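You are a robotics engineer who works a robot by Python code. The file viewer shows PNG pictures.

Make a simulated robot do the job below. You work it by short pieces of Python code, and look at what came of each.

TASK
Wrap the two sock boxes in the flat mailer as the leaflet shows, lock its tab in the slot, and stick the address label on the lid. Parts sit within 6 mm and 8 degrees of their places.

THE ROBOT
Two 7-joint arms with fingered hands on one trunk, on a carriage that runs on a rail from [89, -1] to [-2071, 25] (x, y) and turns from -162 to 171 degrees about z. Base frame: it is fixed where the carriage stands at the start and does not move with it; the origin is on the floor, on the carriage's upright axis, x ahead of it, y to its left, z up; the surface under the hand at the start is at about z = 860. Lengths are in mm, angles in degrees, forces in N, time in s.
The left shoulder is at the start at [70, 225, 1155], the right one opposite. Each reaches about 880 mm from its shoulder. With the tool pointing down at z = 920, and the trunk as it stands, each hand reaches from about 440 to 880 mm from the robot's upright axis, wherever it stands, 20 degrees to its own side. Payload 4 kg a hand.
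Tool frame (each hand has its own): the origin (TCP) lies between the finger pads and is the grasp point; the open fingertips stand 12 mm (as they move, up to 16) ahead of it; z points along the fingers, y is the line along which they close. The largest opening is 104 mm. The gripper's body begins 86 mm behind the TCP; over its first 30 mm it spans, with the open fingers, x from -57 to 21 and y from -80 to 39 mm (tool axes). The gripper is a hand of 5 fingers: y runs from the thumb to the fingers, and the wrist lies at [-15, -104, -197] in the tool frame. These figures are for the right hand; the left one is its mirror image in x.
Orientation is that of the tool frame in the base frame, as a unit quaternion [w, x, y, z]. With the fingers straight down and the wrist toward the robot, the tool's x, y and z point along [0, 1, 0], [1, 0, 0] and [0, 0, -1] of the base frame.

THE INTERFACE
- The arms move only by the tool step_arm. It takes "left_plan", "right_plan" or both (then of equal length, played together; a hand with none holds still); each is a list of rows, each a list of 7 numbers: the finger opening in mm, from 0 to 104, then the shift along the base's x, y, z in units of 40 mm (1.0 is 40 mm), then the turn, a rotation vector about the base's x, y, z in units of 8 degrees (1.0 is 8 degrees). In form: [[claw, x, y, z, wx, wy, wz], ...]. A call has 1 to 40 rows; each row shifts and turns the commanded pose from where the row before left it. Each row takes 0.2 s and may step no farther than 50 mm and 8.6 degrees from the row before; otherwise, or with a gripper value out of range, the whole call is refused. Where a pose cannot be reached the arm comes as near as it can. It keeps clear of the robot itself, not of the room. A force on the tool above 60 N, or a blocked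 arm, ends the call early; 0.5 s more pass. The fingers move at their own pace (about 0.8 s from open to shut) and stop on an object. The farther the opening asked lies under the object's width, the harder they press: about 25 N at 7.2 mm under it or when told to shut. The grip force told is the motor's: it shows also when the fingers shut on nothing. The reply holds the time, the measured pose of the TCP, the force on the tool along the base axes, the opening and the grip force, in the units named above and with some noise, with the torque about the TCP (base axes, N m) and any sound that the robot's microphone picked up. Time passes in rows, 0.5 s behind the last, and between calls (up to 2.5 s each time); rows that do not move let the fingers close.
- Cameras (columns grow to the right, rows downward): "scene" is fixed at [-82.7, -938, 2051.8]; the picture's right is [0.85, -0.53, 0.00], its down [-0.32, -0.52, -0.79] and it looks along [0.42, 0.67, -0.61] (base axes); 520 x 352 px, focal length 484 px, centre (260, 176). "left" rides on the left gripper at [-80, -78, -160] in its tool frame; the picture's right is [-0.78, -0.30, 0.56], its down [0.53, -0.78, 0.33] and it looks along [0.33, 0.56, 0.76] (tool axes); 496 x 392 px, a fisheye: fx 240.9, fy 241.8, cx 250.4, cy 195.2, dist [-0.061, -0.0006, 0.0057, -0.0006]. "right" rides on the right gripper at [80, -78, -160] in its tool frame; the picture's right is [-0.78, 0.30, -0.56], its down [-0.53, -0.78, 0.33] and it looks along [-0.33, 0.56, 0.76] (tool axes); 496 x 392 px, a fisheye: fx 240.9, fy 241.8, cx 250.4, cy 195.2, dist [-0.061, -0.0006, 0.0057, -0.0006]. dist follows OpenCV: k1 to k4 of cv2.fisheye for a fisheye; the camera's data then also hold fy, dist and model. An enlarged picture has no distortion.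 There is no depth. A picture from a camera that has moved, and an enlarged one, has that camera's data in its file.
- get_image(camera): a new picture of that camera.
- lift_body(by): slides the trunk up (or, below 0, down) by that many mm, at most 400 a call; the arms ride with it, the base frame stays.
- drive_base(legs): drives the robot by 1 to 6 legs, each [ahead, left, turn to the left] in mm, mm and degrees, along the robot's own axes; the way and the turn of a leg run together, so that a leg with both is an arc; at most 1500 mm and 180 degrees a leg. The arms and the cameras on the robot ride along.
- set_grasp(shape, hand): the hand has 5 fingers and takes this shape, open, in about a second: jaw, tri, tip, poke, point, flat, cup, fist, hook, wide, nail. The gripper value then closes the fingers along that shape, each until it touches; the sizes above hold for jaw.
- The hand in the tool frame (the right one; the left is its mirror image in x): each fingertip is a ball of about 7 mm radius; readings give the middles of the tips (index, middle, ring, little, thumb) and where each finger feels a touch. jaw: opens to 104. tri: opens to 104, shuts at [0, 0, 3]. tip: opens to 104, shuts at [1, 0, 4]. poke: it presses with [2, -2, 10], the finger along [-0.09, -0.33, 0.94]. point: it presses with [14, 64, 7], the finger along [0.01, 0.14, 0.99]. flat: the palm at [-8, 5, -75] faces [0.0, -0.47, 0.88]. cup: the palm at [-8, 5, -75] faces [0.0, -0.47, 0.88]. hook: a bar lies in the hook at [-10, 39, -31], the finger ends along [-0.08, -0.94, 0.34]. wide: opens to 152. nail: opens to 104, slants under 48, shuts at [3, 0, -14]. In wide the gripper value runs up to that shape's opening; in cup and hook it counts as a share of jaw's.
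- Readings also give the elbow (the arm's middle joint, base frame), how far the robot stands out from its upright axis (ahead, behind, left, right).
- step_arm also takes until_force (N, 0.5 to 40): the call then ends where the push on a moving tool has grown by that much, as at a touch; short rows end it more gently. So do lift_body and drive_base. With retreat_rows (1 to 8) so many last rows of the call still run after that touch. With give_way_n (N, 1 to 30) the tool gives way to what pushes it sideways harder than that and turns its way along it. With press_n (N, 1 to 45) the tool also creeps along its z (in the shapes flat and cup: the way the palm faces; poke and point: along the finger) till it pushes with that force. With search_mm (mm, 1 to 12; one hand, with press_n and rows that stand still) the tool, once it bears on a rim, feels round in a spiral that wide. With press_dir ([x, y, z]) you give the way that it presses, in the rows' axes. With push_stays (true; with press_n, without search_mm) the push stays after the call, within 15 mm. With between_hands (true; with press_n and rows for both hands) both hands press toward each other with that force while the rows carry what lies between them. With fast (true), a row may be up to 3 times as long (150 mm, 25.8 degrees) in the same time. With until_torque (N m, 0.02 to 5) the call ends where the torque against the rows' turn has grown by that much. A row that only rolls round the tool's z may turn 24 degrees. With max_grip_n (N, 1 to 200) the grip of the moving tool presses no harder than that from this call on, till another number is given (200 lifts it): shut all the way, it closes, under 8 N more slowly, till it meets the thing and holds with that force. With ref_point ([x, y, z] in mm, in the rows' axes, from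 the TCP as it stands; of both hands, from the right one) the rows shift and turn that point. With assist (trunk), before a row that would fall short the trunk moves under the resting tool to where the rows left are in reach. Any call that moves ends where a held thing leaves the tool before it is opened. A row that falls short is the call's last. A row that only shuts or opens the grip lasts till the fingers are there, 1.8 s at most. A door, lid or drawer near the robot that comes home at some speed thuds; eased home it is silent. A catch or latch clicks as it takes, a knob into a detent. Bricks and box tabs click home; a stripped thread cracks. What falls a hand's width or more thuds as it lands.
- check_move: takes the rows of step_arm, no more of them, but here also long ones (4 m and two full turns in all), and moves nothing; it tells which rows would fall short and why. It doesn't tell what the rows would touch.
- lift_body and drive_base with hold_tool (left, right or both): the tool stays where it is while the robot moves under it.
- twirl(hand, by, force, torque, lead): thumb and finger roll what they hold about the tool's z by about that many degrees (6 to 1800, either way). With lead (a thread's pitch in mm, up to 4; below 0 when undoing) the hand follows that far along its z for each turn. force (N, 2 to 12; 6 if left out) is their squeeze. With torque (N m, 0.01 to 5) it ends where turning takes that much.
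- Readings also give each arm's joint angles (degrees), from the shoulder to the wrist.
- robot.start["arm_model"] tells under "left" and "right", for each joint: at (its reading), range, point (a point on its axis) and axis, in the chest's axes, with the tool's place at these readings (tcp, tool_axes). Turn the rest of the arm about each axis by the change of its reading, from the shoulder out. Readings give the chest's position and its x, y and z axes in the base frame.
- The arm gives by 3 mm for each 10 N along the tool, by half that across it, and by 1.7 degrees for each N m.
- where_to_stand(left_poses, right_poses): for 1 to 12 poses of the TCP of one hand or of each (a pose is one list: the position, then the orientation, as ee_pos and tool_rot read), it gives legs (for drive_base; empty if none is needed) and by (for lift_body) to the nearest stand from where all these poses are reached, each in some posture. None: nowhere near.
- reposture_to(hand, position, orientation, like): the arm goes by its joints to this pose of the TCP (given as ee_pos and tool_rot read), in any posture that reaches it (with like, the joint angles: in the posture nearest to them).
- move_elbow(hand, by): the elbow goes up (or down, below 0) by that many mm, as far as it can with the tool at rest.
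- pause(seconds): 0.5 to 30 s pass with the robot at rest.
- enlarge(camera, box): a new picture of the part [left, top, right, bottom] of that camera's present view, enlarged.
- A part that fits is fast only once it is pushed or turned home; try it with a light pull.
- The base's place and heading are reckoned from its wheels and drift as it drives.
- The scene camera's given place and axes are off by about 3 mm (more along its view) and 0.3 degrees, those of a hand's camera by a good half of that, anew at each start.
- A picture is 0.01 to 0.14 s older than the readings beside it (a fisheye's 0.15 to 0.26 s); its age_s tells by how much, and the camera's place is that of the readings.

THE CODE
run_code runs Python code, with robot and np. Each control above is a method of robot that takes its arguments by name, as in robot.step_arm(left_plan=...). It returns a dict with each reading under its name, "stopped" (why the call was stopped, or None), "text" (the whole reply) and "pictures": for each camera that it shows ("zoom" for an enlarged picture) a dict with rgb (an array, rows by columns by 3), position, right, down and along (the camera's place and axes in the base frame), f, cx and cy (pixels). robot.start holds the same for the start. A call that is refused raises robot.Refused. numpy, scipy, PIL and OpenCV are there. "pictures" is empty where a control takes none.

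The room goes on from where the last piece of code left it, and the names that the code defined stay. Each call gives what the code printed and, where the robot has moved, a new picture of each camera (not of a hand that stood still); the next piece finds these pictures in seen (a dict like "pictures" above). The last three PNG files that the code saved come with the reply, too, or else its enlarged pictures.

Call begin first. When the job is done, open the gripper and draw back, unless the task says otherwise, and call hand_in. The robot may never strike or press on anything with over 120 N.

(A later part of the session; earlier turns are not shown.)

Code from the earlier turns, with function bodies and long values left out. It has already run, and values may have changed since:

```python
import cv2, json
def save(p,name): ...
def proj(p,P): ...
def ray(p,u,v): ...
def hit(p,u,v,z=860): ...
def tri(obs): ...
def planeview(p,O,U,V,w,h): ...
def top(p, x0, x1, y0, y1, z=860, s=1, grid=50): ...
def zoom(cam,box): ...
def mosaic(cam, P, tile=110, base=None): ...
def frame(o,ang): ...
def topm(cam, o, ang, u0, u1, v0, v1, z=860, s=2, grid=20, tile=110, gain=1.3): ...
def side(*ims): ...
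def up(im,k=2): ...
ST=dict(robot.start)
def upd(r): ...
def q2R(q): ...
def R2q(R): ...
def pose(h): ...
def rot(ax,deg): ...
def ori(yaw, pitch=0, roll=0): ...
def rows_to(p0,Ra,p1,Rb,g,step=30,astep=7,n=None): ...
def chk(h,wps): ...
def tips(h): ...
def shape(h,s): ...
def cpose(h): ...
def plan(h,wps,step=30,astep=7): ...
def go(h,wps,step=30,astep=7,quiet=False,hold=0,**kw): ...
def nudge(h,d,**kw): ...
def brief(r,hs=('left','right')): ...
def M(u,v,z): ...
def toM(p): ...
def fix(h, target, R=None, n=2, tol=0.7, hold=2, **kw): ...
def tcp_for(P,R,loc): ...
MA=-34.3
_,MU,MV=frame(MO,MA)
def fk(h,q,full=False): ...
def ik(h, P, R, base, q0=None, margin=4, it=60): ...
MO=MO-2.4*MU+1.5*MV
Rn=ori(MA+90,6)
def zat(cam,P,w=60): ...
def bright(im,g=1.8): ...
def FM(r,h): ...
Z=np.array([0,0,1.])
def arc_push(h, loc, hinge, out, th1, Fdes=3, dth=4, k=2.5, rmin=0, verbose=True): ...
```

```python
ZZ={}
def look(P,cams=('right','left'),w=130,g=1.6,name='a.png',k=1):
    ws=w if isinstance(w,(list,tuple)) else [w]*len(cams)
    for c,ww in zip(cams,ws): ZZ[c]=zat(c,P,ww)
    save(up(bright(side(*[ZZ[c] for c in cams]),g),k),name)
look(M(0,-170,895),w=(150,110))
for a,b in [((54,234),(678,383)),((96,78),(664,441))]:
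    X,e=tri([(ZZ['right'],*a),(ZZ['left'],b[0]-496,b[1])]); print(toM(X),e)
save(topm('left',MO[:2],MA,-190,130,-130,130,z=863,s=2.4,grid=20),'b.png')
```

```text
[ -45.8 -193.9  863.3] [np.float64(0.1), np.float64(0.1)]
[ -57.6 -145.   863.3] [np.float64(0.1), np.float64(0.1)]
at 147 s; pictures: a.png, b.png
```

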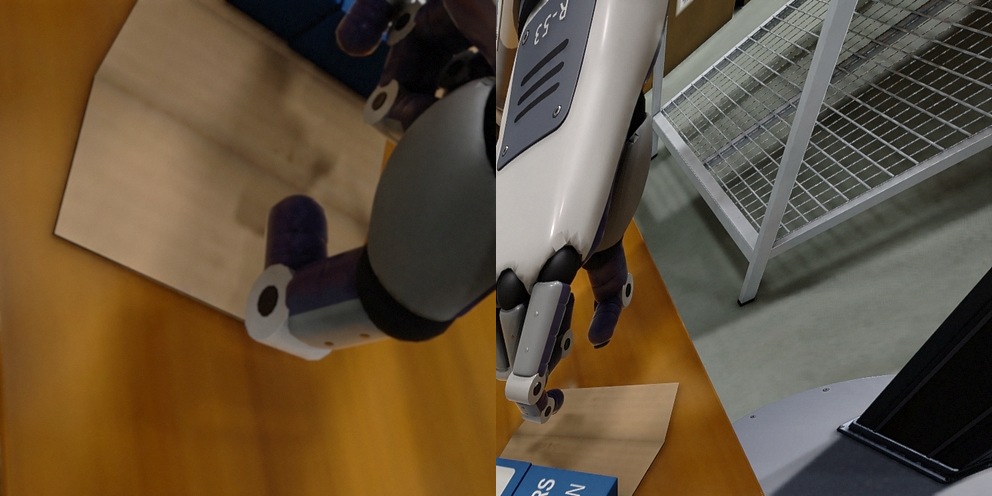

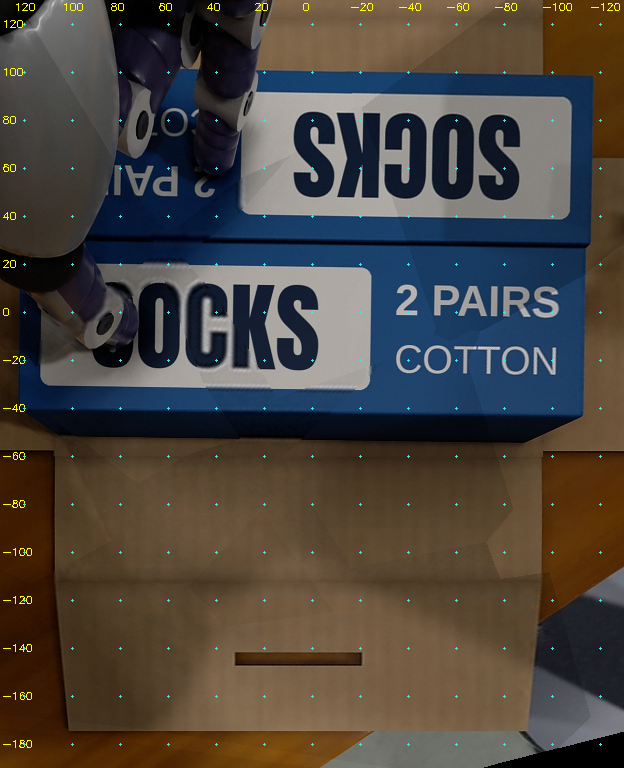

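```python
MO=MO+3*MU+5.5*MV
r=go('right',[(M(0,-200,930),Rn)],quiet=True)
ims=[]
for g in (30,48,54,60,66,80):
    r=go('right',[(None,None,g)],hold=3,quiet=True); t=r['right_fingertips']; print(g,r['right_finger_gap'],t[0],t[4])
    ims.append(cv2.resize(bright(zat('right',tips('right')[4],80)),(330,330)))
save(np.vstack([side(*ims[:3]),side(*ims[3:])]),'a.png')
```

```text
30 29.3 [2.6, 22.2, -13.1] [2.2, -22.8, -14.8]
48 48.3 [1.0, 31.1, -13.1] [1.9, -32.1, -14.3]
54 53.8 [0.3, 34.1, -8.2] [-0.5, -35.0, -10.2]
60 59.7 [-0.1, 36.8, -4.8] [-0.2, -38.1, -6.1]
66 65.7 [-0.3, 39.9, -0.2] [-0.5, -41.0, -0.5]
80 81.8 [-0.3, 47.6, 3.9] [0.2, -48.1, 2.9]
at 157 s; pictures: scene, right, a.png
```

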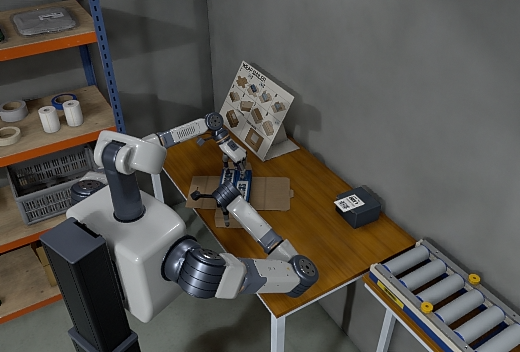

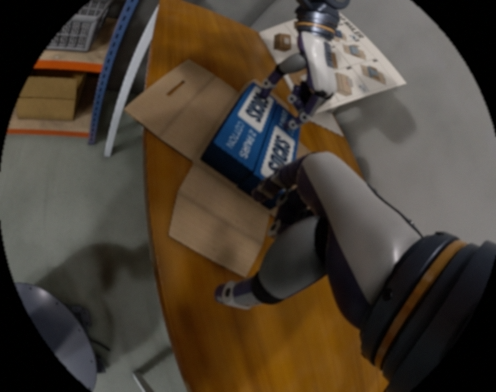

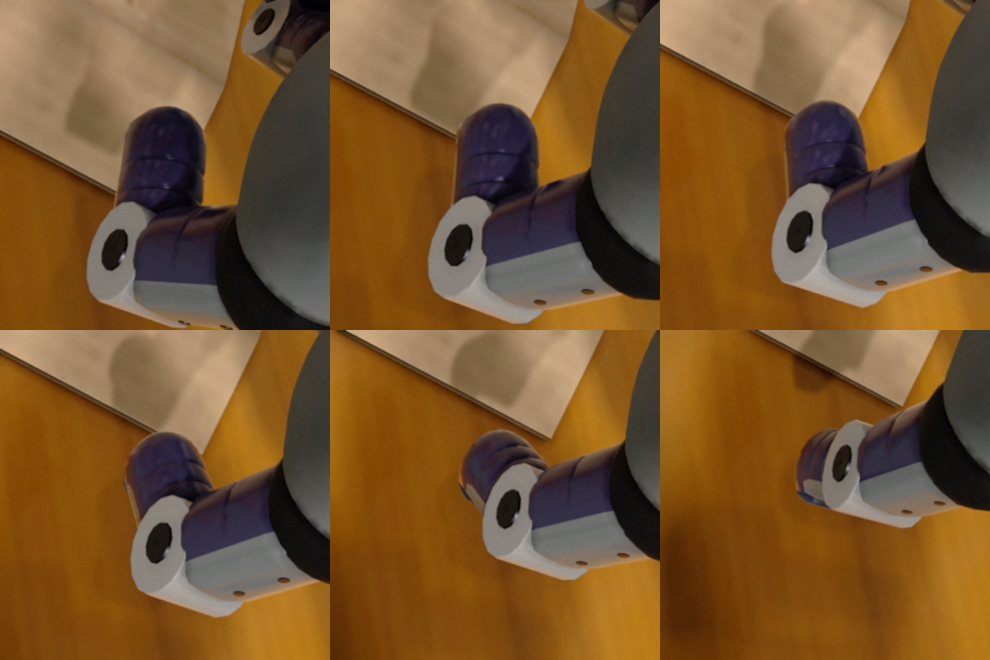

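```python
Rn=ori(MA+90,12); thl=[-0.2,-38.1,-6.1]
r=go('right',[(tcp_for(M(0,-216,900),Rn,thl),Rn,60),(tcp_for(M(0,-216,878),Rn,thl),Rn,60)],hold=3,step=10)
r=nudge('right',[0,0,-14],step=2,until_force=2.5)
r=go('right',[(None,None)],hold=3,press_n=3,press_dir=[0,0,-1])
print(toM(tips('right')[[0,4]]))
for i in range(6):
    ST.pop('right_touch',None)
    r=nudge('right',MV*3,step=1.5,quiet=True,hold=0)
    print(toM(tips('right')[4]),FM(r,'right'),r.get('right_touch'),r['stopped'])
    if FM(r,'right')[1]<-6: break
look(M(0,-195,865),w=(100,60))
```

```text
t 159.1 stopped: None
  right [496.  213.4 882.4] F [-0.1  0.1 -0.2] gap 59.5 gf 0.2 q [ 47.  22. -65. 120.  22. -77.  44.]
  | left_still pressing with: 8
  | left_touch: [[-3.6, 35.2, 12.1], -, -, -, [-3.9, -37.0, 12.2]]
t 161.1 stopped: stopped in row 7 (right hand): the force on the tool changed by as much as was asked; the commanded pose now lies on the row's line, as far along as the tool got
  right [496.4 213.3 873.3] F [-1.5  0.7  0.5] gap 59.9 gf 0.0 q [ 46.  22. -66. 120.  21. -76.  44.]
  | left_still pressing with: 8
  | left_touch: [[-2.7, 35.0, 12.0], -, -, -, [-3.8, -37.3, 11.9]]
  | right_touch: [-, -, -, -, [-4.0, -37.0, 4.1]]
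  | stopped in row 7 (right hand): the force on the tool changed by as much as was asked; the commanded pose now lies on the row's line, as far along as the tool got
t 162.2 stopped: None
  right [496.7 213.3 873.1] F [-1.  -0.1  2.6] gap 60.1 gf 0.1 q [ 46.  22. -66. 120.  21. -76.  44.]
  | left_still pressing with: 8
  | left_touch: [[-2.6, 35.1, 11.2], -, -, -, [-3.6, -36.9, 12.3]]
  | right_touch: [-, -, -, -, [-3.7, -37.5, 4.0]]
[[  -0.7 -139.6  886. ]
 [  -1.  -213.6  871.6]]
[  -1.2 -211.6  870. ] [-0.3 -0.3  2.9] [None, None, None, None, [-4.0, -37.5, 3.4]] None
[  -2.2 -208.9  870.1] [ 0.1 -0.7  2.9] [None, None, None, None, [-3.2, -36.4, 3.3]] None
[  -2.7 -206.2  869.9] [-0.9 -0.7  2.3] [None, None, None, None, [-3.5, -36.5, 3.2]] None
[  -1.7 -202.5  870.2] [-0.6 -0.3  3.1] [None, None, None, None, [-2.8, -36.6, 3.2]] None
[  -0.7 -200.9  868.8] [ 0.3 -2.9  3.9] [None, None, None, None, [-2.2, -37.2, 2.0]] None
[  -2.  -201.1  869.5] [ 1.1 -7.7  5.2] [None, None, None, None, [-1.0, -38.1, 2.0]] None
at 167 s; pictures: scene, right, a.png
```

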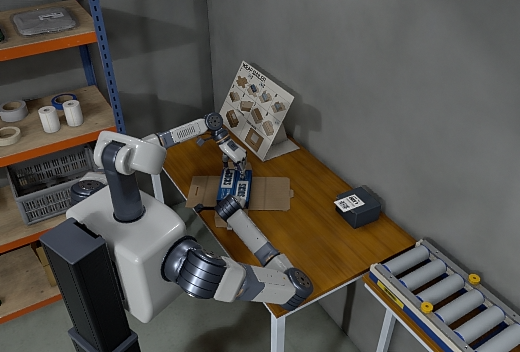

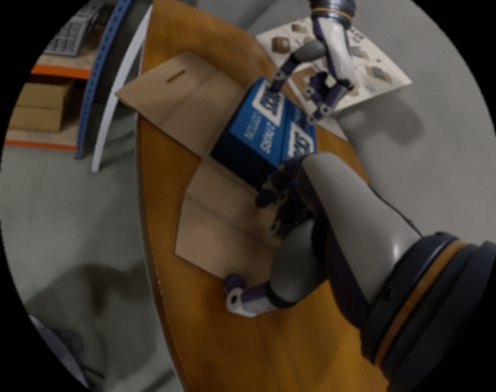

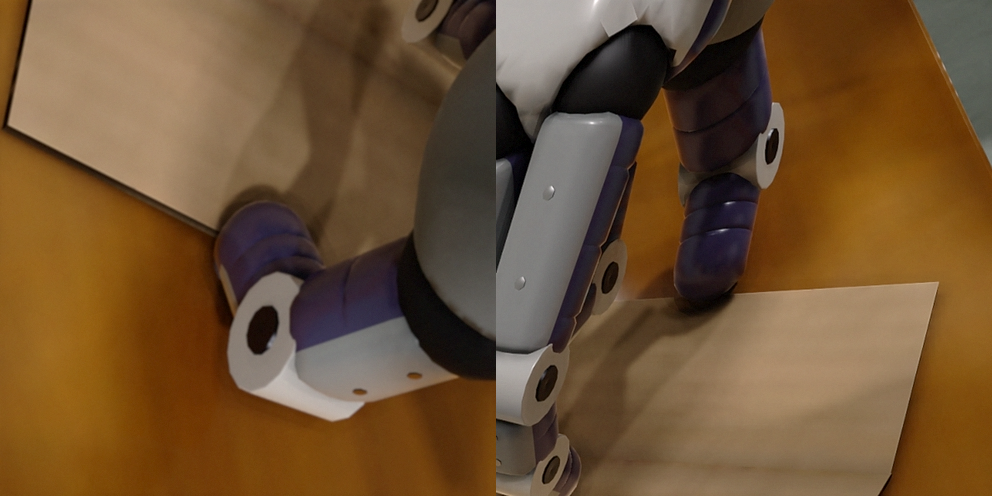

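```python
def arc_push(h,loc,hinge,out,th1,Rf,Fdes=3.5,dth=4,k=2.5,rmin=0,verbose=True):
    loc=np.array(loc,float); lost=0
    for i in range(40):
        p,R=pose(h); c=p+R@loc; d=c-hinge; a=d@out; b=d[2]
        th=np.degrees(np.arctan2(b,a)); rr=np.hypot(a,b)
        er=out*np.cos(np.radians(th))+Z*np.sin(np.radians(th)); et=-out*np.sin(np.radians(th))+Z*np.cos(np.radians(th))
        F=np.array(ST[h+'_wrist_force']); t=ST.get(h+'_touch')
        if verbose: print('th %.1f r %.1f Fr %.1f Ft %.1f'%(th,rr,F@er,F@et),[x for x in t if x] if t else None)
        lost=lost+1 if not t else 0
        if th>=th1-1.5 or rr<rmin or lost>=2: break
        t2=np.radians(min(th+(dth if th>3 else 2),th1)); r2=rr+np.clip((F@er-Fdes)/k*0.6,-1.2,1.0)
        c2=(out*np.cos(t2)+Z*np.sin(t2))*r2
        cp,cR=cpose(h); R2=Rf(np.degrees(t2))
        ST.pop(h+'_touch',None)
        r=go(h,[(cp+cR@loc+c2-(out*a+Z*b)-R2@loc,R2)],step=4,astep=2,quiet=True)
        if r['stopped']: print(r['stopped']); break
arc_push('right',[-2,-35,2],M(0,-101,861.5),-MV,55,lambda th: ori(MA+90,np.interp(th,[8,52],[12,-14])),rmin=85)
look(M(0,-160,915),w=(150,110))
```

```text
th 0.6 r 94.5 Fr 7.8 Ft 5.1 [[-1.0, -38.1, 2.0]]
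th 1.0 r 93.9 Fr 5.9 Ft 1.3 [[-1.2, -37.4, 3.1]]
th 4.0 r 94.8 Fr 5.1 Ft -0.8 [[-2.7, -35.5, 3.2]]
th 7.4 r 94.8 Fr 2.7 Ft -0.2 [[-4.4, -36.2, 2.8]]
th 11.6 r 93.1 Fr -0.2 Ft -0.2 None
th 15.7 r 92.7 Fr 0.2 Ft 0.0 None
at 172 s; pictures: scene, right, a.png
```

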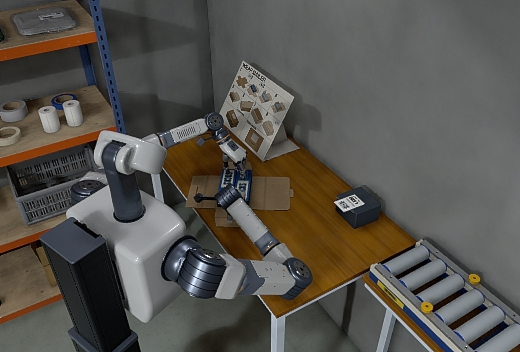

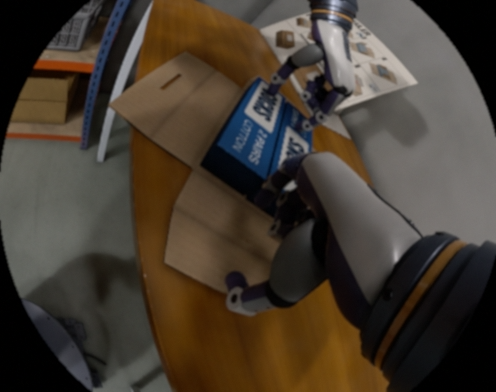

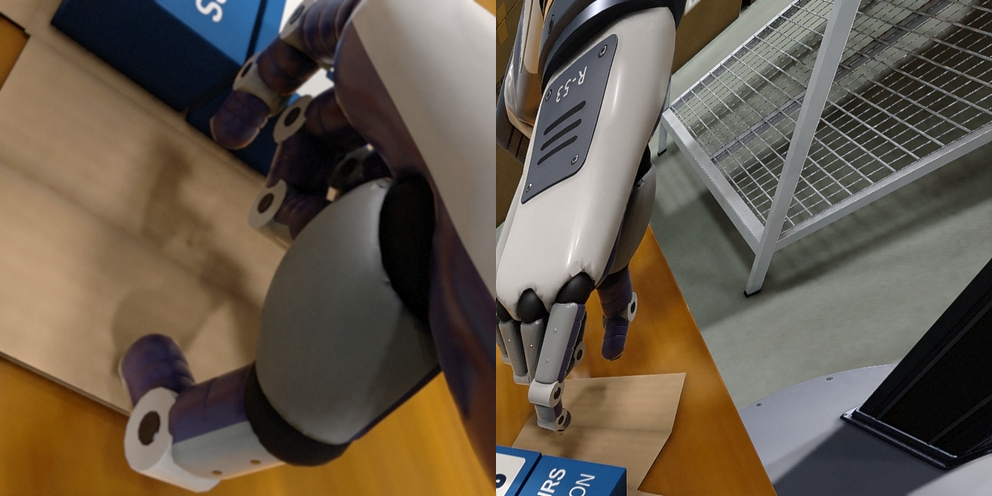

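```python
r=go('left',[(None,None)],hold=3,press_n=12,push_stays=True)
r=go('right',[(M(0,-185,935),None,104)],hold=3)
thl=np.array(r['right_fingertips'][4]); print(thl)
Rn=ori(15,4)
r=go('right',[(tcp_for(M(0,-214,915),Rn,thl),Rn),(tcp_for(M(0,-214,880),Rn,thl),Rn)],hold=2,step=10)
r=nudge('right',[0,0,-16],step=2,until_force=2)
print(toM(tips('right')[[0,4]]))
for i in range(8):
    ST.pop('right_touch',None)
    r=nudge('right',MV*2.5,step=1.3,quiet=True,hold=0)
    print(toM(tips('right')[4]),FM(r,'right'),r.get('right_touch'),r['stopped'])
    if FM(r,'right')[1]<-4.5: break
look(M(0,-195,865),w=(100,60))
```

```text
t 173.6 stopped: None
  left [623.5 398.5 912.4] F [-0.8 -0.5 10.6] gap 51.0 gf 0.1 q [ 75.  32. -67.  58. 105. -79. -65.]
  | left_still pressing with: 12
  | left_touch: [[-2.9, 35.6, 12.2], -, -, -, [-4.6, -38.1, 10.7]]
t 174.8 stopped: None
  right [490.  202.3 933.3] F [-0.4 -0.6  0. ] gap 95.7 gf 0.0 q [ 53.  20. -60. 123.  32. -88.  43.]
  | left_still pressing with: 12
  | left_touch: [[-2.7, 35.1, 11.8], -, -, -, [-4.3, -36.5, 11.6]]
[  1.  -60.    0.8]
t 177.6 stopped: None
  right [529.7 194.6 883.1] F [ 0.   0.1 -0.4] gap 99.8 gf 0.1 q [  58.   14.  -73.  112.   20. -106.   80.]
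  | left_still pressing with: 12
  | left_touch: [[-2.7, 35.0, 12.4], -, -, -, [-4.6, -37.1, 11.8]]
t 179.5 stopped: stopped in row 7 (right hand): the force on the tool changed by as much as was asked; the commanded pose now lies on the row's line, as far along as the tool got
  right [532.8 194.9 873.7] F [-0.5 -0.2 -0.1] gap 94.0 gf 0.0 q [  58.   14.  -74.  111.   19. -105.   81.]
  | left_still pressing with: 12
  | left_touch: [[-2.3, 35.4, 12.2], -, -, -, [-4.2, -36.3, 12.2]]
  | right_touch: [-, -, -, -, [0.3, -60.0, 9.2]]
  | stopped in row 7 (right hand): the force on the tool changed by as much as was asked; the commanded pose now lies on the row's line, as far along as the tool got
[[  75.2 -128.6  875.1]
 [   0.5 -215.6  868.6]]
[   1.8 -211.6  868.1] [-0.1  0.5  2.4] [None, None, None, None, [3.7, -62.9, 8.2]] None
[   1.3 -208.1  867. ] [-2.  -0.6  4. ] [None, None, None, None, [2.5, -61.8, 8.5]] None
[   1.5 -207.1  867. ] [-0.2 -1.6  2.5] [None, None, None, None, [2.9, -61.4, 8.4]] None
[   1.9 -203.2  868.2] [ 0.3 -0.1  2.3] [None, None, None, None, [3.6, -61.8, 8.0]] None
[   2.6 -203.2  868.4] [ 0.1 -2.   3. ] [None, None, None, None, [4.1, -59.6, 6.8]] None
[   1.9 -201.4  867.6] [-0.5 -1.9  2.4] [None, None, None, None, [3.1, -59.7, 6.3]] None
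[   0.7 -199.8  867.7] [ 0.5 -3.   1.5] [None, None, None, None, [2.1, -56.1, 5.5]] None
[   1.5 -199.6  867.7] [-0.  -5.5  3. ] [None, None, None, None, [1.3, -57.9, 5.5]] None
at 190 s; pictures: scene, right, a.png
```

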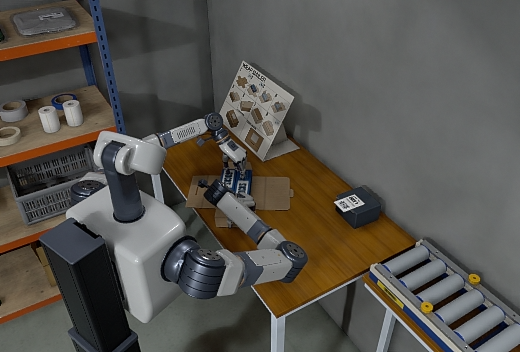

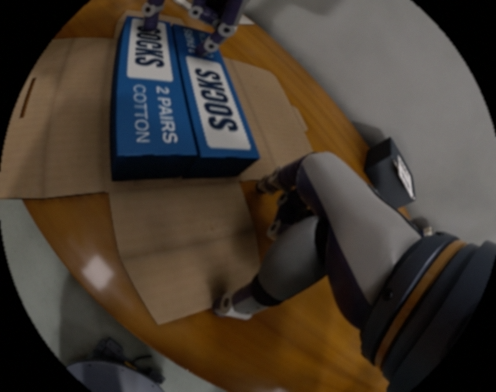

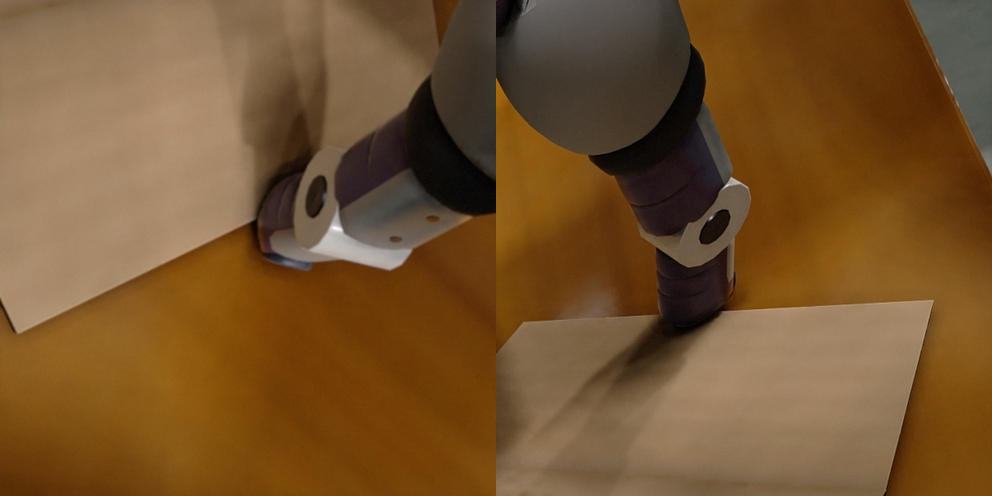

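```python
p,R=pose('right'); tl=np.array(ST['right_fingertips'][4]); loc=tl+R.T@(MV*5.5-Z*4)
ce=toM(p+R@loc); print(ce)
arc_push('right',loc,M(0,ce[1]+98.5,861.5),-MV,60,lambda th: Rn,Fdes=4.5,rmin=80)
look(M(0,-160,915),w=(150,110))
```

```text
[   1.5 -194.1  863.7]
th 1.3 r 98.5 Fr 5.5 Ft 2.9 [[1.3, -57.9, 5.5]]
th 3.1 r 97.3 Fr 1.3 Ft 1.3 [[3.9, -61.5, 8.1]]
th 7.2 r 96.8 Fr 4.5 Ft -0.3 [[4.2, -62.6, 8.0]]
th 11.2 r 96.6 Fr 0.4 Ft 1.0 None
th 14.7 r 95.3 Fr 0.6 Ft -0.5 None
at 196 s; pictures: scene, right, a.png
```

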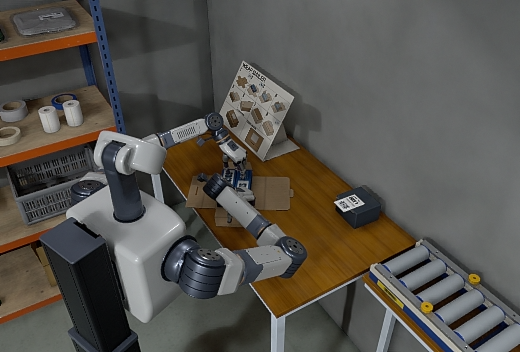

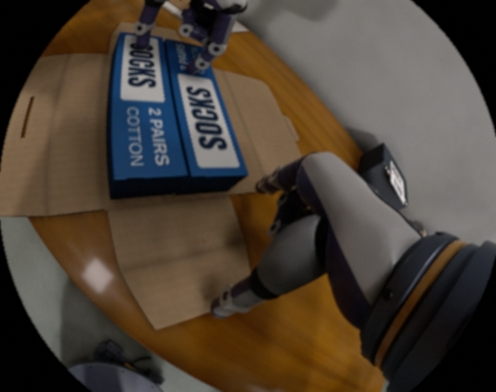

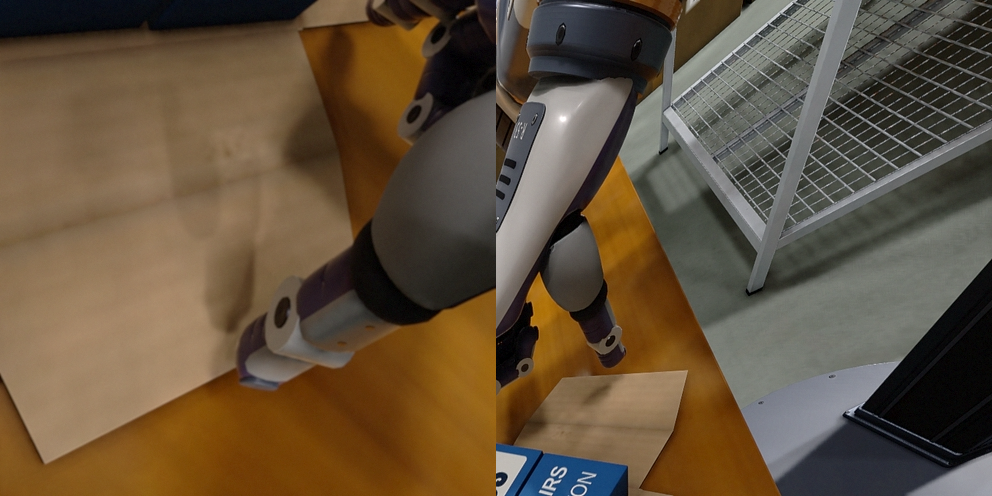

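```python
r=go('right',[(M(10,-200,925),ori(MA+90,5),48)],hold=3,step=15)
save(topm('left',MO[:2],MA,-190,130,-220,130,z=863,s=2.4,grid=20),'a.png')
save(topm('right',MO[:2],MA,-190,130,-220,130,z=863,s=2.4,grid=20),'b.png')
```

```text
t 198.1 stopped: None
  right [491.5 185.9 922.4] F [-0.3  0.   0.4] gap 47.9 gf 0.1 q [ 61.  26. -69. 123.  38. -84.  50.]
  | left_still pressing with: 12
  | left_touch: [[-2.5, 35.1, 11.9], -, -, -, [-4.1, -36.1, 11.8]]
at 198 s; pictures: scene, right, a.png, b.png
```

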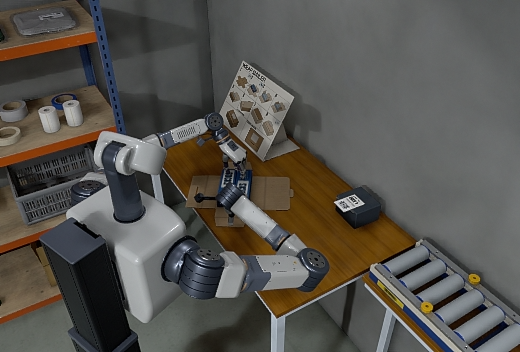

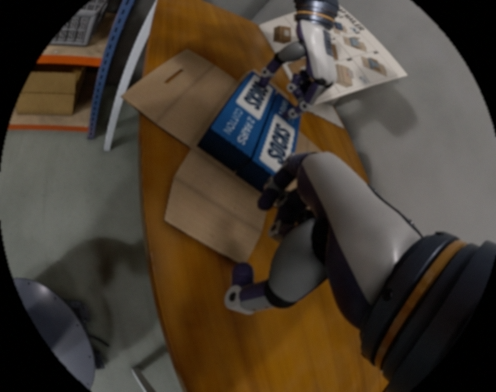

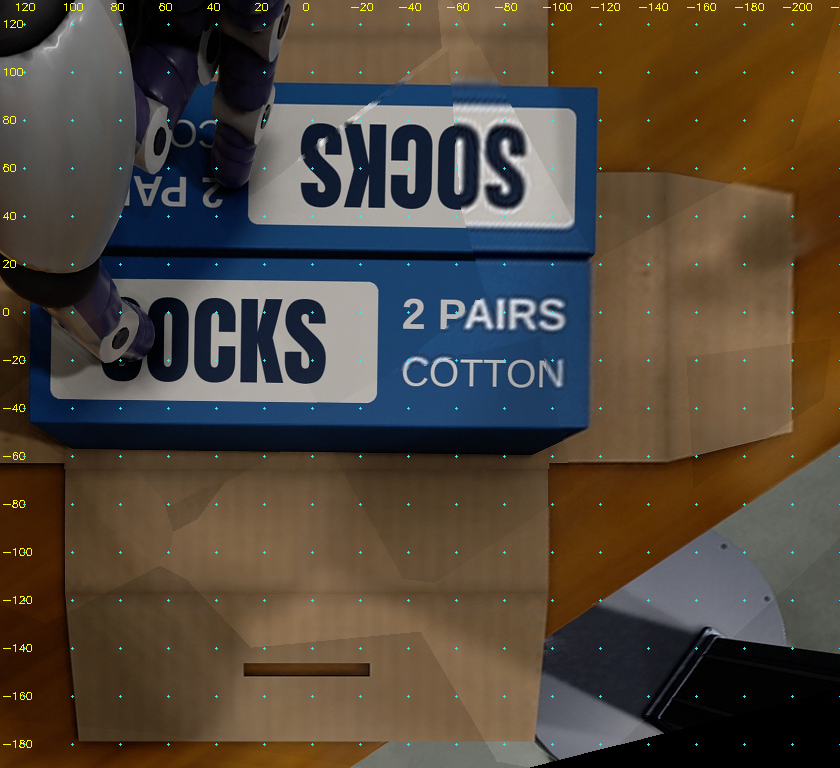

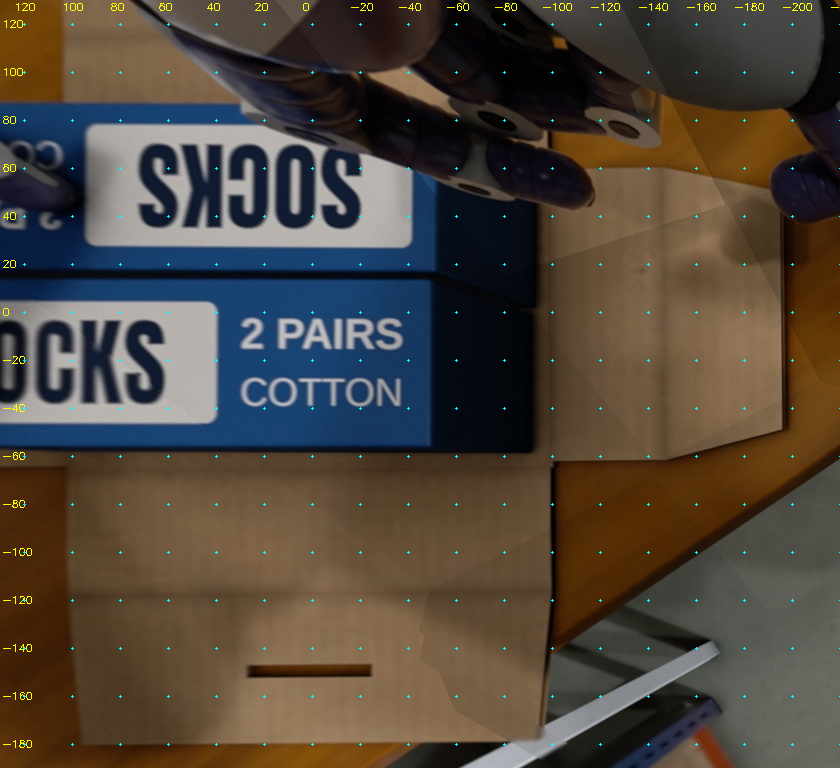

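```python
MO=MO-2.2*MU+2*MV
Rn=ori(MA+90,5); thl=np.array([1,-32.3,-14.3])
r=go('right',[(tcp_for(M(0,-215,895),Rn,thl),Rn,48),(tcp_for(M(0,-215,876),Rn,thl),Rn,48)],hold=2,step=10,quiet=True)
r=nudge('right',[0,0,-12],step=1.5,until_force=1.5,quiet=True)
r=go('right',[(None,None)],hold=3,press_n=2,press_dir=[0,0,-1],quiet=True)
print(toM(tips('right')[[0,4]]))
for i in range(8):
    ST.pop('right_touch',None)
    r=nudge('right',MV*2,step=2,quiet=True,hold=0)
    print(toM(tips('right')[4]),FM(r,'right'),r.get('right_touch'),r['stopped'])
    if FM(r,'right')[1]<-2.5: break
look(M(0,-198,865),w=(80,40))
```

```text
[[   0.  -151.9  872.8]
 [   0.1 -214.4  867.7]]
[   1.3 -214.9  867.3] [-0.5 -0.8  4.5] [None, None, None, None, [-3.2, -26.4, -5.6]] None
[   0.6 -211.6  867.1] [-0.4 -0.8  2.6] [None, None, None, None, [-3.3, -27.1, -6.2]] None
[  -0.7 -209.8  868.4] [0.7 0.1 1.9] [None, None, None, None, [-2.0, -26.6, -6.1]] None
[   2.7 -209.7  868.2] [-0.8  0.3  0.9] [None, None, None, None, [-3.0, -27.2, -5.8]] None
[   0.5 -204.8  868.8] [ 0.5  0.3 -0.6] [None, None, None, None, [-1.2, -25.8, -6.7]] None
[   1.  -204.7  867.6] [-0.7 -1.7  1.5] [None, None, None, None, [-0.8, -26.2, -8.8]] None
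[   0.7 -203.1  867.7] [ 1.  -3.2  2. ] [None, None, None, None, [-0.8, -27.6, -6.5]] None
at 209 s; pictures: scene, right, a.png
```

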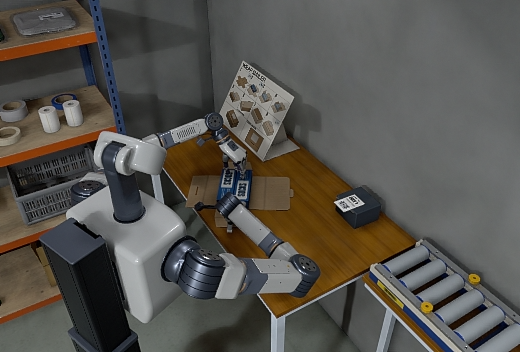

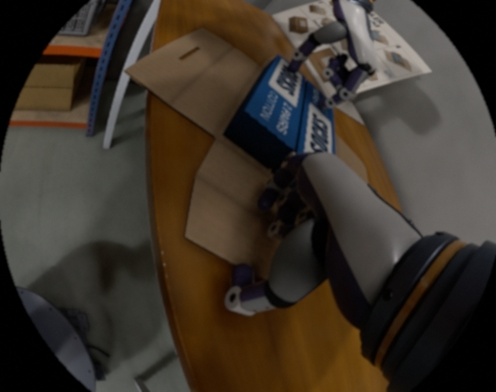

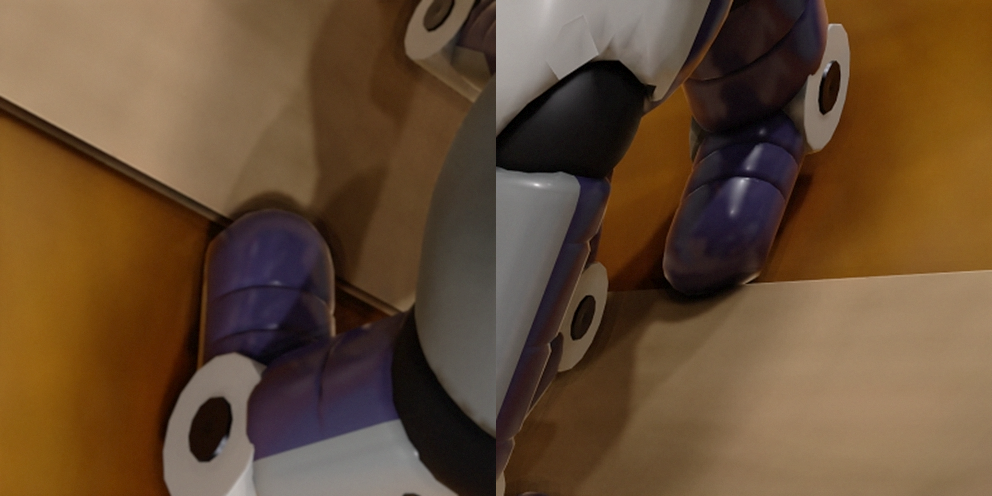

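```python
arc_push('right',[0,-27,-7.5],M(0,-101,861.5),-MV,30,lambda th: ori(MA+90,np.interp(th,[1,30],[5,30])),Fdes=1.8,dth=3,rmin=85)
look(M(0,-180,905),w=(120,80))
```

```text
th -0.1 r 96.6 Fr 3.2 Ft 2.0 [[-0.8, -27.6, -6.5]]
th 1.7 r 96.9 Fr 3.9 Ft -0.2 [[-1.7, -27.7, -6.6]]
th 3.8 r 97.5 Fr 4.0 Ft 0.4 [[-1.8, -27.5, -5.2]]
th 5.8 r 97.2 Fr 2.6 Ft -1.7 [[-2.1, -26.4, -6.5]]
th 9.3 r 97.3 Fr 2.0 Ft -0.8 [[-1.8, -27.4, -5.4]]
th 12.4 r 97.4 Fr 0.1 Ft -0.4 None
th 15.2 r 96.4 Fr -0.4 Ft 0.1 None
at 213 s; pictures: scene, right, a.png
```

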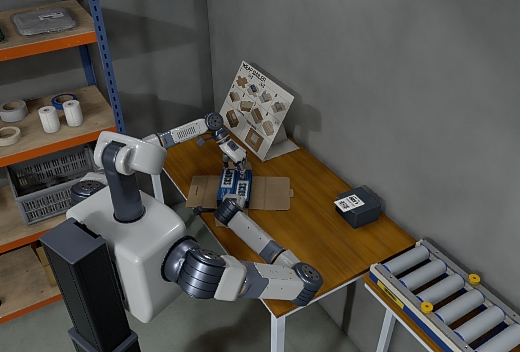

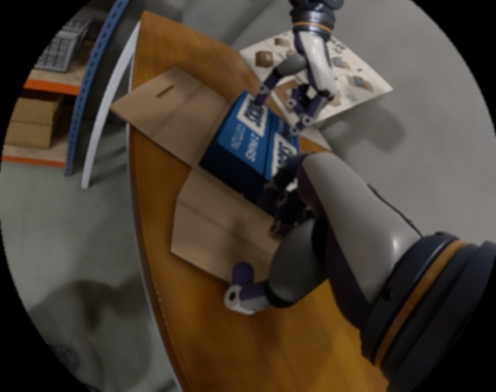

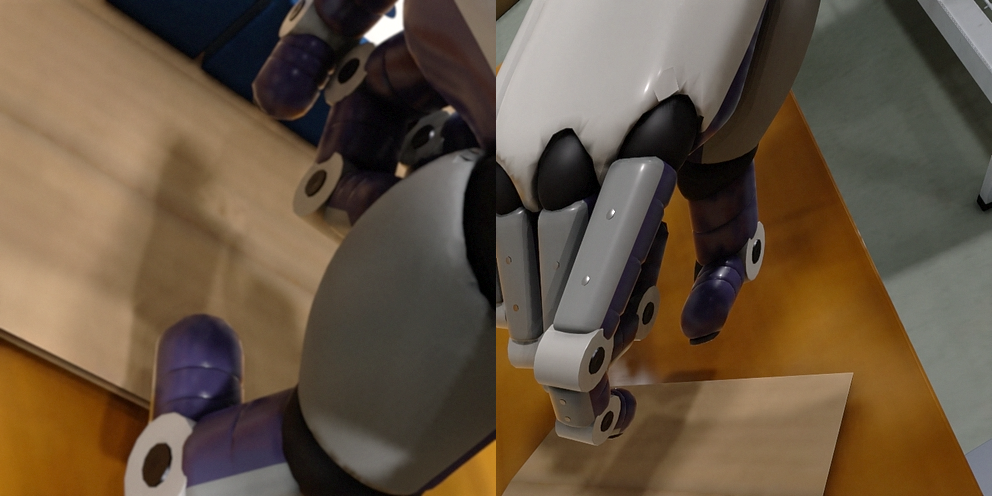

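```python
r=go('left',[(None,None)],hold=4,press_n=18,push_stays=True,quiet=True)
Rn=ori(MA+90,6)
r=go('right',[(tcp_for(M(0,-215,895),Rn,thl),Rn,48),(tcp_for(M(0,-215,876),Rn,thl),Rn,48)],hold=2,step=10,quiet=True)
r=nudge('right',[0,0,-12],step=1.5,until_force=1.5,quiet=True)
r=go('right',[(None,None)],hold=3,press_n=2,press_dir=[0,0,-1],quiet=True)
for i in range(12):
    ST.pop('right_touch',None)
    r=nudge('right',MV*2,step=2,quiet=True,hold=0)
    print(toM(tips('right')[4]),FM(r,'right'),r.get('right_touch'),r['stopped'])
    if FM(r,'right')[1]<-7: break
loc=np.array([-1,-27,-6.]); p,R=pose('right'); ce=toM(p+R@loc); print(ce)
arc_push('right',loc,M(0,ce[1]+49.5,861),-MV,70,lambda th: Rn,Fdes=8.5,dth=6,rmin=38)
look(M(0,-170,890),w=(120,80))
```

```text
[   2.9 -214.1  867. ] [-0.7 -0.2  2.6] [None, None, None, None, [-1.6, -29.5, -5.8]] None
[   1.6 -211.   869. ] [ 1.3 -0.2  2. ] [None, None, None, None, [-2.5, -32.6, -7.0]] None
[   2.1 -210.5  866.5] [ 0.8 -0.7  3.6] [None, None, None, None, [-3.5, -30.2, -6.2]] None
[   1.  -209.2  866.5] [ 0.4 -1.7  2.6] [None, None, None, None, [-2.0, -30.0, -6.3]] None
[   1.3 -206.2  867.1] [ 0.1  0.3 -0.5] None None
[   2.3 -204.9  868.1] [-0.3 -1.8  0.7] [None, None, None, None, [-1.3, -27.9, -7.4]] None
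[   3.3 -203.   867.1] [-0.3 -5.9  2.7] [None, None, None, None, [-0.5, -28.3, -6.8]] None
[   1.9 -202.9  869.3] [ 0.2 -7.1  2.2] [None, None, None, None, [-0.8, -28.3, -7.4]] None
[   4.3 -196.2  862.3]
th 1.4 r 49.5 Fr 7.2 Ft 2.0 [[-0.8, -28.3, -7.4]]
th 1.6 r 49.5 Fr 8.3 Ft 2.2 [[-1.5, -27.6, -6.5]]
th 1.3 r 50.2 Fr 10.9 Ft -1.1 [[-1.1, -27.4, -7.0]]
th 2.5 r 51.1 Fr 10.2 Ft -1.4 [[-2.1, -26.1, -6.7]]
th 5.6 r 49.9 Fr 9.5 Ft -1.2 [[-2.1, -26.8, -7.5]]
th 11.9 r 50.6 Fr 8.5 Ft -0.7 [[-1.1, -27.4, -7.3]]
th 18.0 r 51.9 Fr 9.3 Ft -1.2 [[1.9, -27.1, -8.1]]
th 24.7 r 49.9 Fr 10.4 Ft -2.6 [[1.1, -27.9, -7.1]]
th 30.8 r 51.3 Fr 7.3 Ft -2.6 [[3.2, -25.6, -9.9]]
th 38.0 r 52.7 Fr 9.8 Ft -2.7 [[2.7, -26.8, -10.1]]
th 44.2 r 51.7 Fr 7.0 Ft -3.3 [[3.8, -27.6, -9.2]]
th 51.0 r 52.1 Fr 5.2 Ft -2.4 [[3.2, -27.4, -8.3]]
th 56.8 r 51.6 Fr 3.8 Ft -3.1 [[1.6, -27.2, -7.7]]
th 63.2 r 48.4 Fr 3.3 Ft -1.5 [[-0.5, -27.2, -7.8]]
th 69.2 r 47.5 Fr 2.7 Ft -2.1 [[-0.3, -28.1, -7.0]]
at 239 s; pictures: scene, right, a.png
```

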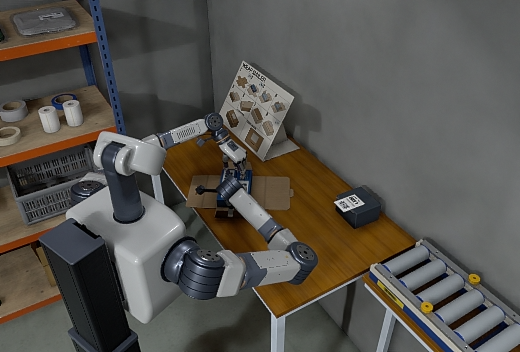

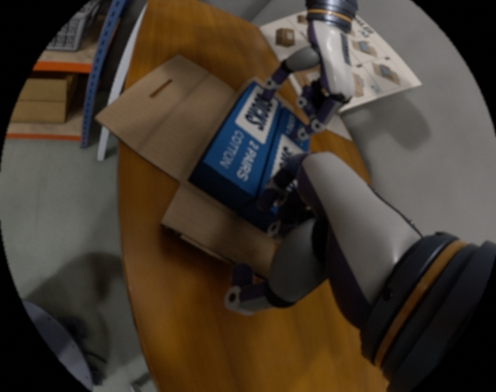

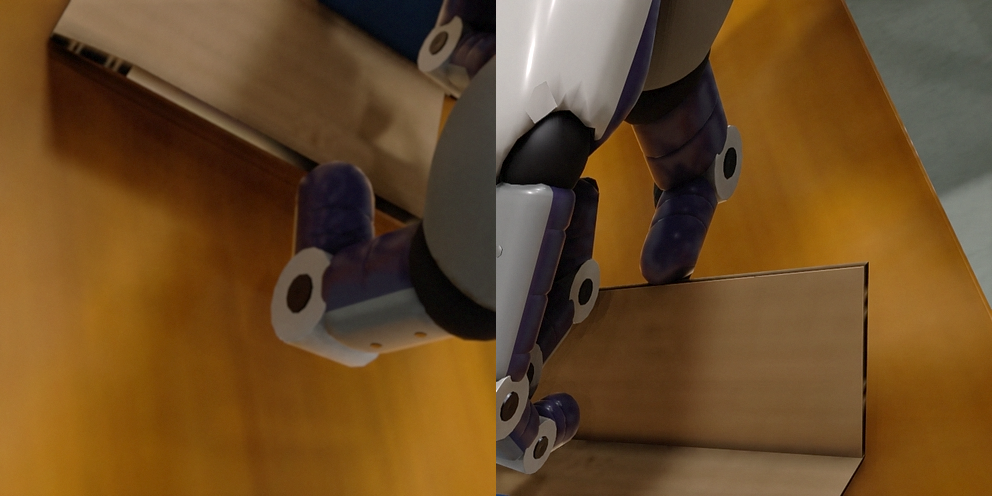

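```python
def arc_pts(hinge,out,r,ths): return [hinge+(out*np.cos(np.radians(t))+Z*np.sin(np.radians(t)))*r for t in ths]
hg=M(2,ce[1]+49.5,861)
r=go('right',[(tcp_for(c,Rn,loc),Rn) for c in arc_pts(hg,-MV,49,[60,50,40])+arc_pts(hg,-MV,54,[30])+[hg-MV*70+Z*20]],step=4,hold=3)
look(M(0,-175,880),w=(150,80))
```

```text
t 243.2 stopped: None
  right [488.8 203.8 878.2] F [ 0.  -0.   0.3] gap 47.8 gf 0.0 q [ 56.  24. -72. 119.  31. -79.  50.]
  | left_still pressing with: 18
  | left_touch: [[-3.4, 34.8, 12.4], -, -, -, [-4.0, -36.7, 11.7]]
at 243 s; pictures: scene, right, a.png
```

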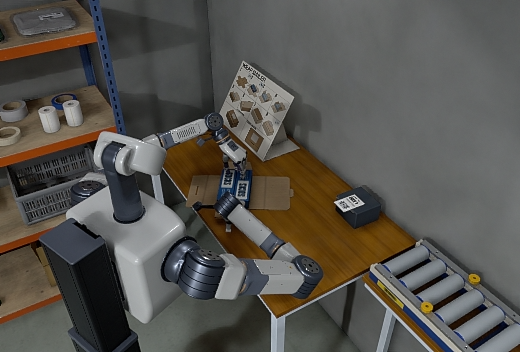

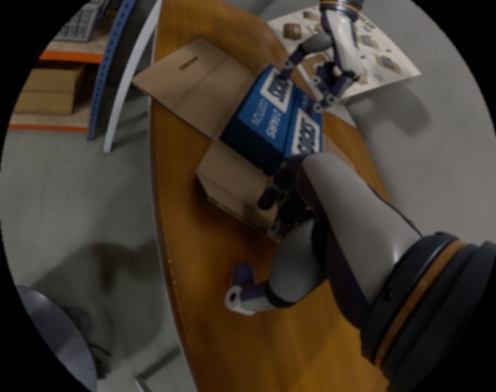

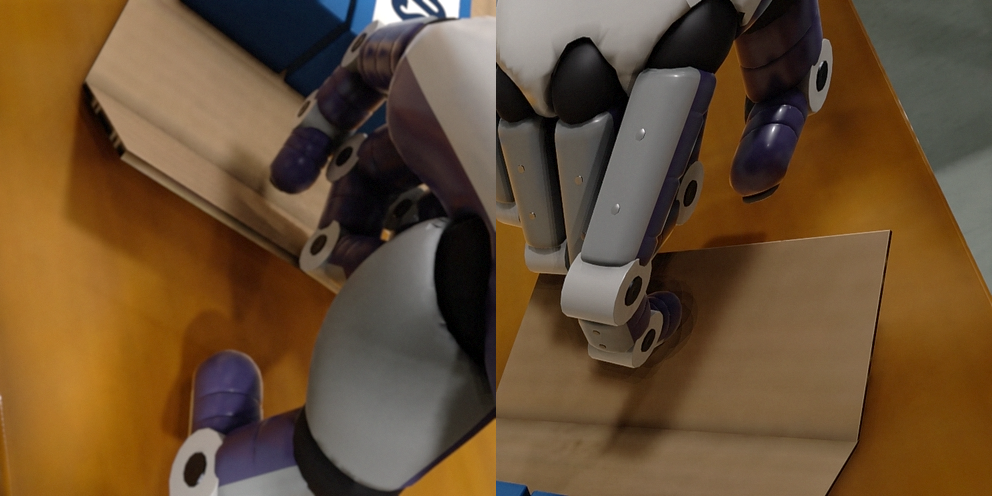

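```python
def T(a,b,c1='right',c2='left'):
    X,e=tri([(ZZ[c1],*a),(ZZ[c2],b[0]-ZZ[c1]['rgb'].shape[1],b[1])]); return toM(X),e
a=T((124,152),(889,231)); b=T((86,81),(858,441)); print(a,b); d=a[0]-b[0]; print(np.degrees(np.arctan2(d[2],-d[1])),np.hypot(d[1],d[2]))
print(toM(tips('right')))
```

```text
(array([ -47.4, -185.3,  894.6]), [np.float64(1.3), np.float64(1.3)]) (array([ -59.4, -147.7,  863.2]), [np.float64(1.6), np.float64(1.6)])
39.87358880417971 49.042992336446886
[[  -0.2 -159.8  894.7]
 [   9.4 -198.8  924.8]
 [  24.8 -202.5  932.4]
 [  36.4 -204.1  939.5]
 [  -0.5 -222.9  888.9]]
at 243 s; pictures: none, as the robot has not moved
```

```python
def chain(hinge,out,a,b,L1,s,off):
    d=lambda t: out*np.cos(np.radians(t))+Z*np.sin(np.radians(t))
    n=lambda t: out*np.sin(np.radians(t))-Z*np.cos(np.radians(t))
    return hinge+L1*d(a)+s*d(a+b)+off*n(a+b)
def mloc(h): return np.array(ST[h+'_fingertips'])
hg=M(0,-100,861.5); R25=ori(MA+90,25)
r=go('right',[(tcp_for(M(0,-215,886),R25,thl),R25),(tcp_for(M(0,-192,878),R25,thl),R25)],step=8,astep=5,quiet=True)
for a,b,pit in [(0,42,25),(6,48,25),(15,53,25),(25,54,22),(35,54,20),(45,54,18),(55,54,16),(65,54,14),(75,54,12),(83,54,12),(90,54,12)]:
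    Rr=ori(MA+90,pit); ST.pop('right_touch',None)
    r=go('right',[(tcp_for(chain(hg,-MV,a,b,48,33,8.5),Rr,thl),Rr)],step=6,astep=3,quiet=True)
    print(a,toM(tips('right')[4]),FM(r,'right'),r.get('right_touch'),r['stopped'])
    if np.linalg.norm(FM(r,'right'))>6: break
look(M(0,-100,915),w=(200,130))
```

```text
0 [   0.4 -177.6  875.4] [-0.2 -0.8 -0.7] None None
6 [  -1.2 -173.5  887. ] [-0.   0.2 -0.4] [None, None, None, None, [0.1, -24.4, -15.7]] None
15 [  -1.5 -166.7  901.2] [-0.1 -1.3 -0.9] [None, None, None, None, [2.6, -24.9, -14.2]] None
25 [  -0.3 -159.   910.9] [-0.4 -0.7 -1.4] [None, None, None, None, [1.2, -24.9, -12.9]] None
35 [  -1.7 -146.2  919.6] [-0.  -0.9  0.5] [None, None, None, None, [-2.0, -27.6, -5.9]] None
45 [   0.8 -137.3  930.6] [ 0.9 -1.3 -0.7] [None, None, None, None, [-2.9, -26.4, -6.1]] None
55 [  -0.4 -124.5  933.8] [ 1.  -2.3  0.6] [None, None, None, None, [-2.6, -26.7, -6.3]] None
65 [  -0.6 -111.6  937.8] [-0.9 -0.7  0.7] [None, None, None, None, [-1.9, -26.5, -6.2]] None
75 [ -0.1 -99.  939.2] [-0.3 -0.4  0.4] [None, None, None, None, [-2.5, -27.6, -6.5]] None
83 [ -2.1 -88.5 938.2] [ 0.6 -1.6  1.7] [None, None, None, None, [-2.5, -27.4, -6.3]] None
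90 [  0.4 -77.2 934.9] [-0.3 -1.8  0.5] [None, None, None, None, [-2.9, -27.2, -6.1]] None
at 258 s; pictures: scene, right, a.png
```

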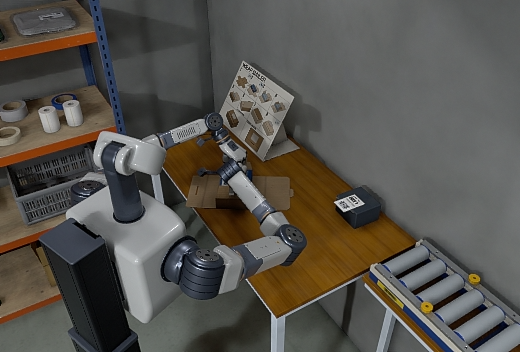

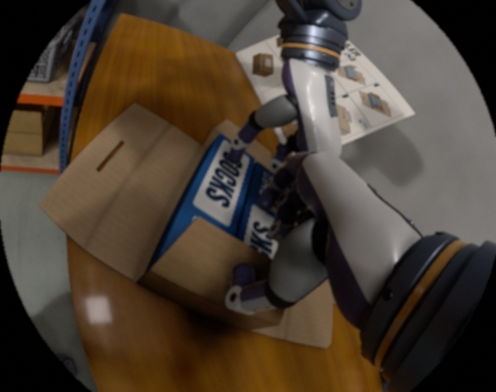

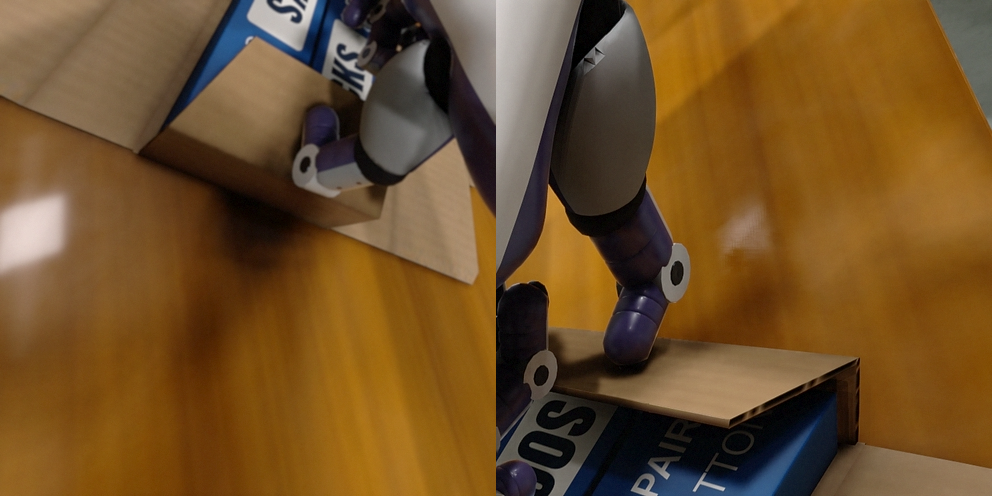

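```python
print(T((254,37),(728,424)),T((163,135),(859,358)),T((137,154),(858,443)))
for i in range(3):
    r=upd(robot.pause(seconds=4)); print(FM(r,'right'))
Rr=ori(MA+90,14)
r=go('right',[(tcp_for(chain(hg,-MV,a,b,48,33,o),Rr,thl),Rr) for a,b,o in [(80,52,9),(70,48,10),(60,42,12),(50,38,16)]],step=6,astep=3,hold=3)
look(M(0,-110,915),w=(200,130))
```

```text
(array([-47.8, -56.2, 937.6]), [np.float64(0.6), np.float64(0.6)]) (array([ -59. , -101.1,  907.6]), [np.float64(0.6), np.float64(0.6)]) (array([-59.7, -99.5, 861.7]), [np.float64(1.2), np.float64(1.2)])
[ 0.3 -0.7  1.2]
[-0.1 -0.4  1.7]
[ 0.  -0.3  1.4]
t 273.7 stopped: None
  right [531.4 268.9 924.5] F [-0.3  0.   2.8] gap 47.7 gf 0.1 q [ 62.  17. -70. 109.  30. -73.  48.]
  | left_still pressing with: 18
  | left_touch: [[-2.5, 35.3, 11.9], -, -, -, [-3.4, -36.6, 11.1]]
  | right_touch: [-, [-10.5, -0.3, -24.5], -, -, -]
at 274 s; pictures: scene, right, a.png
```

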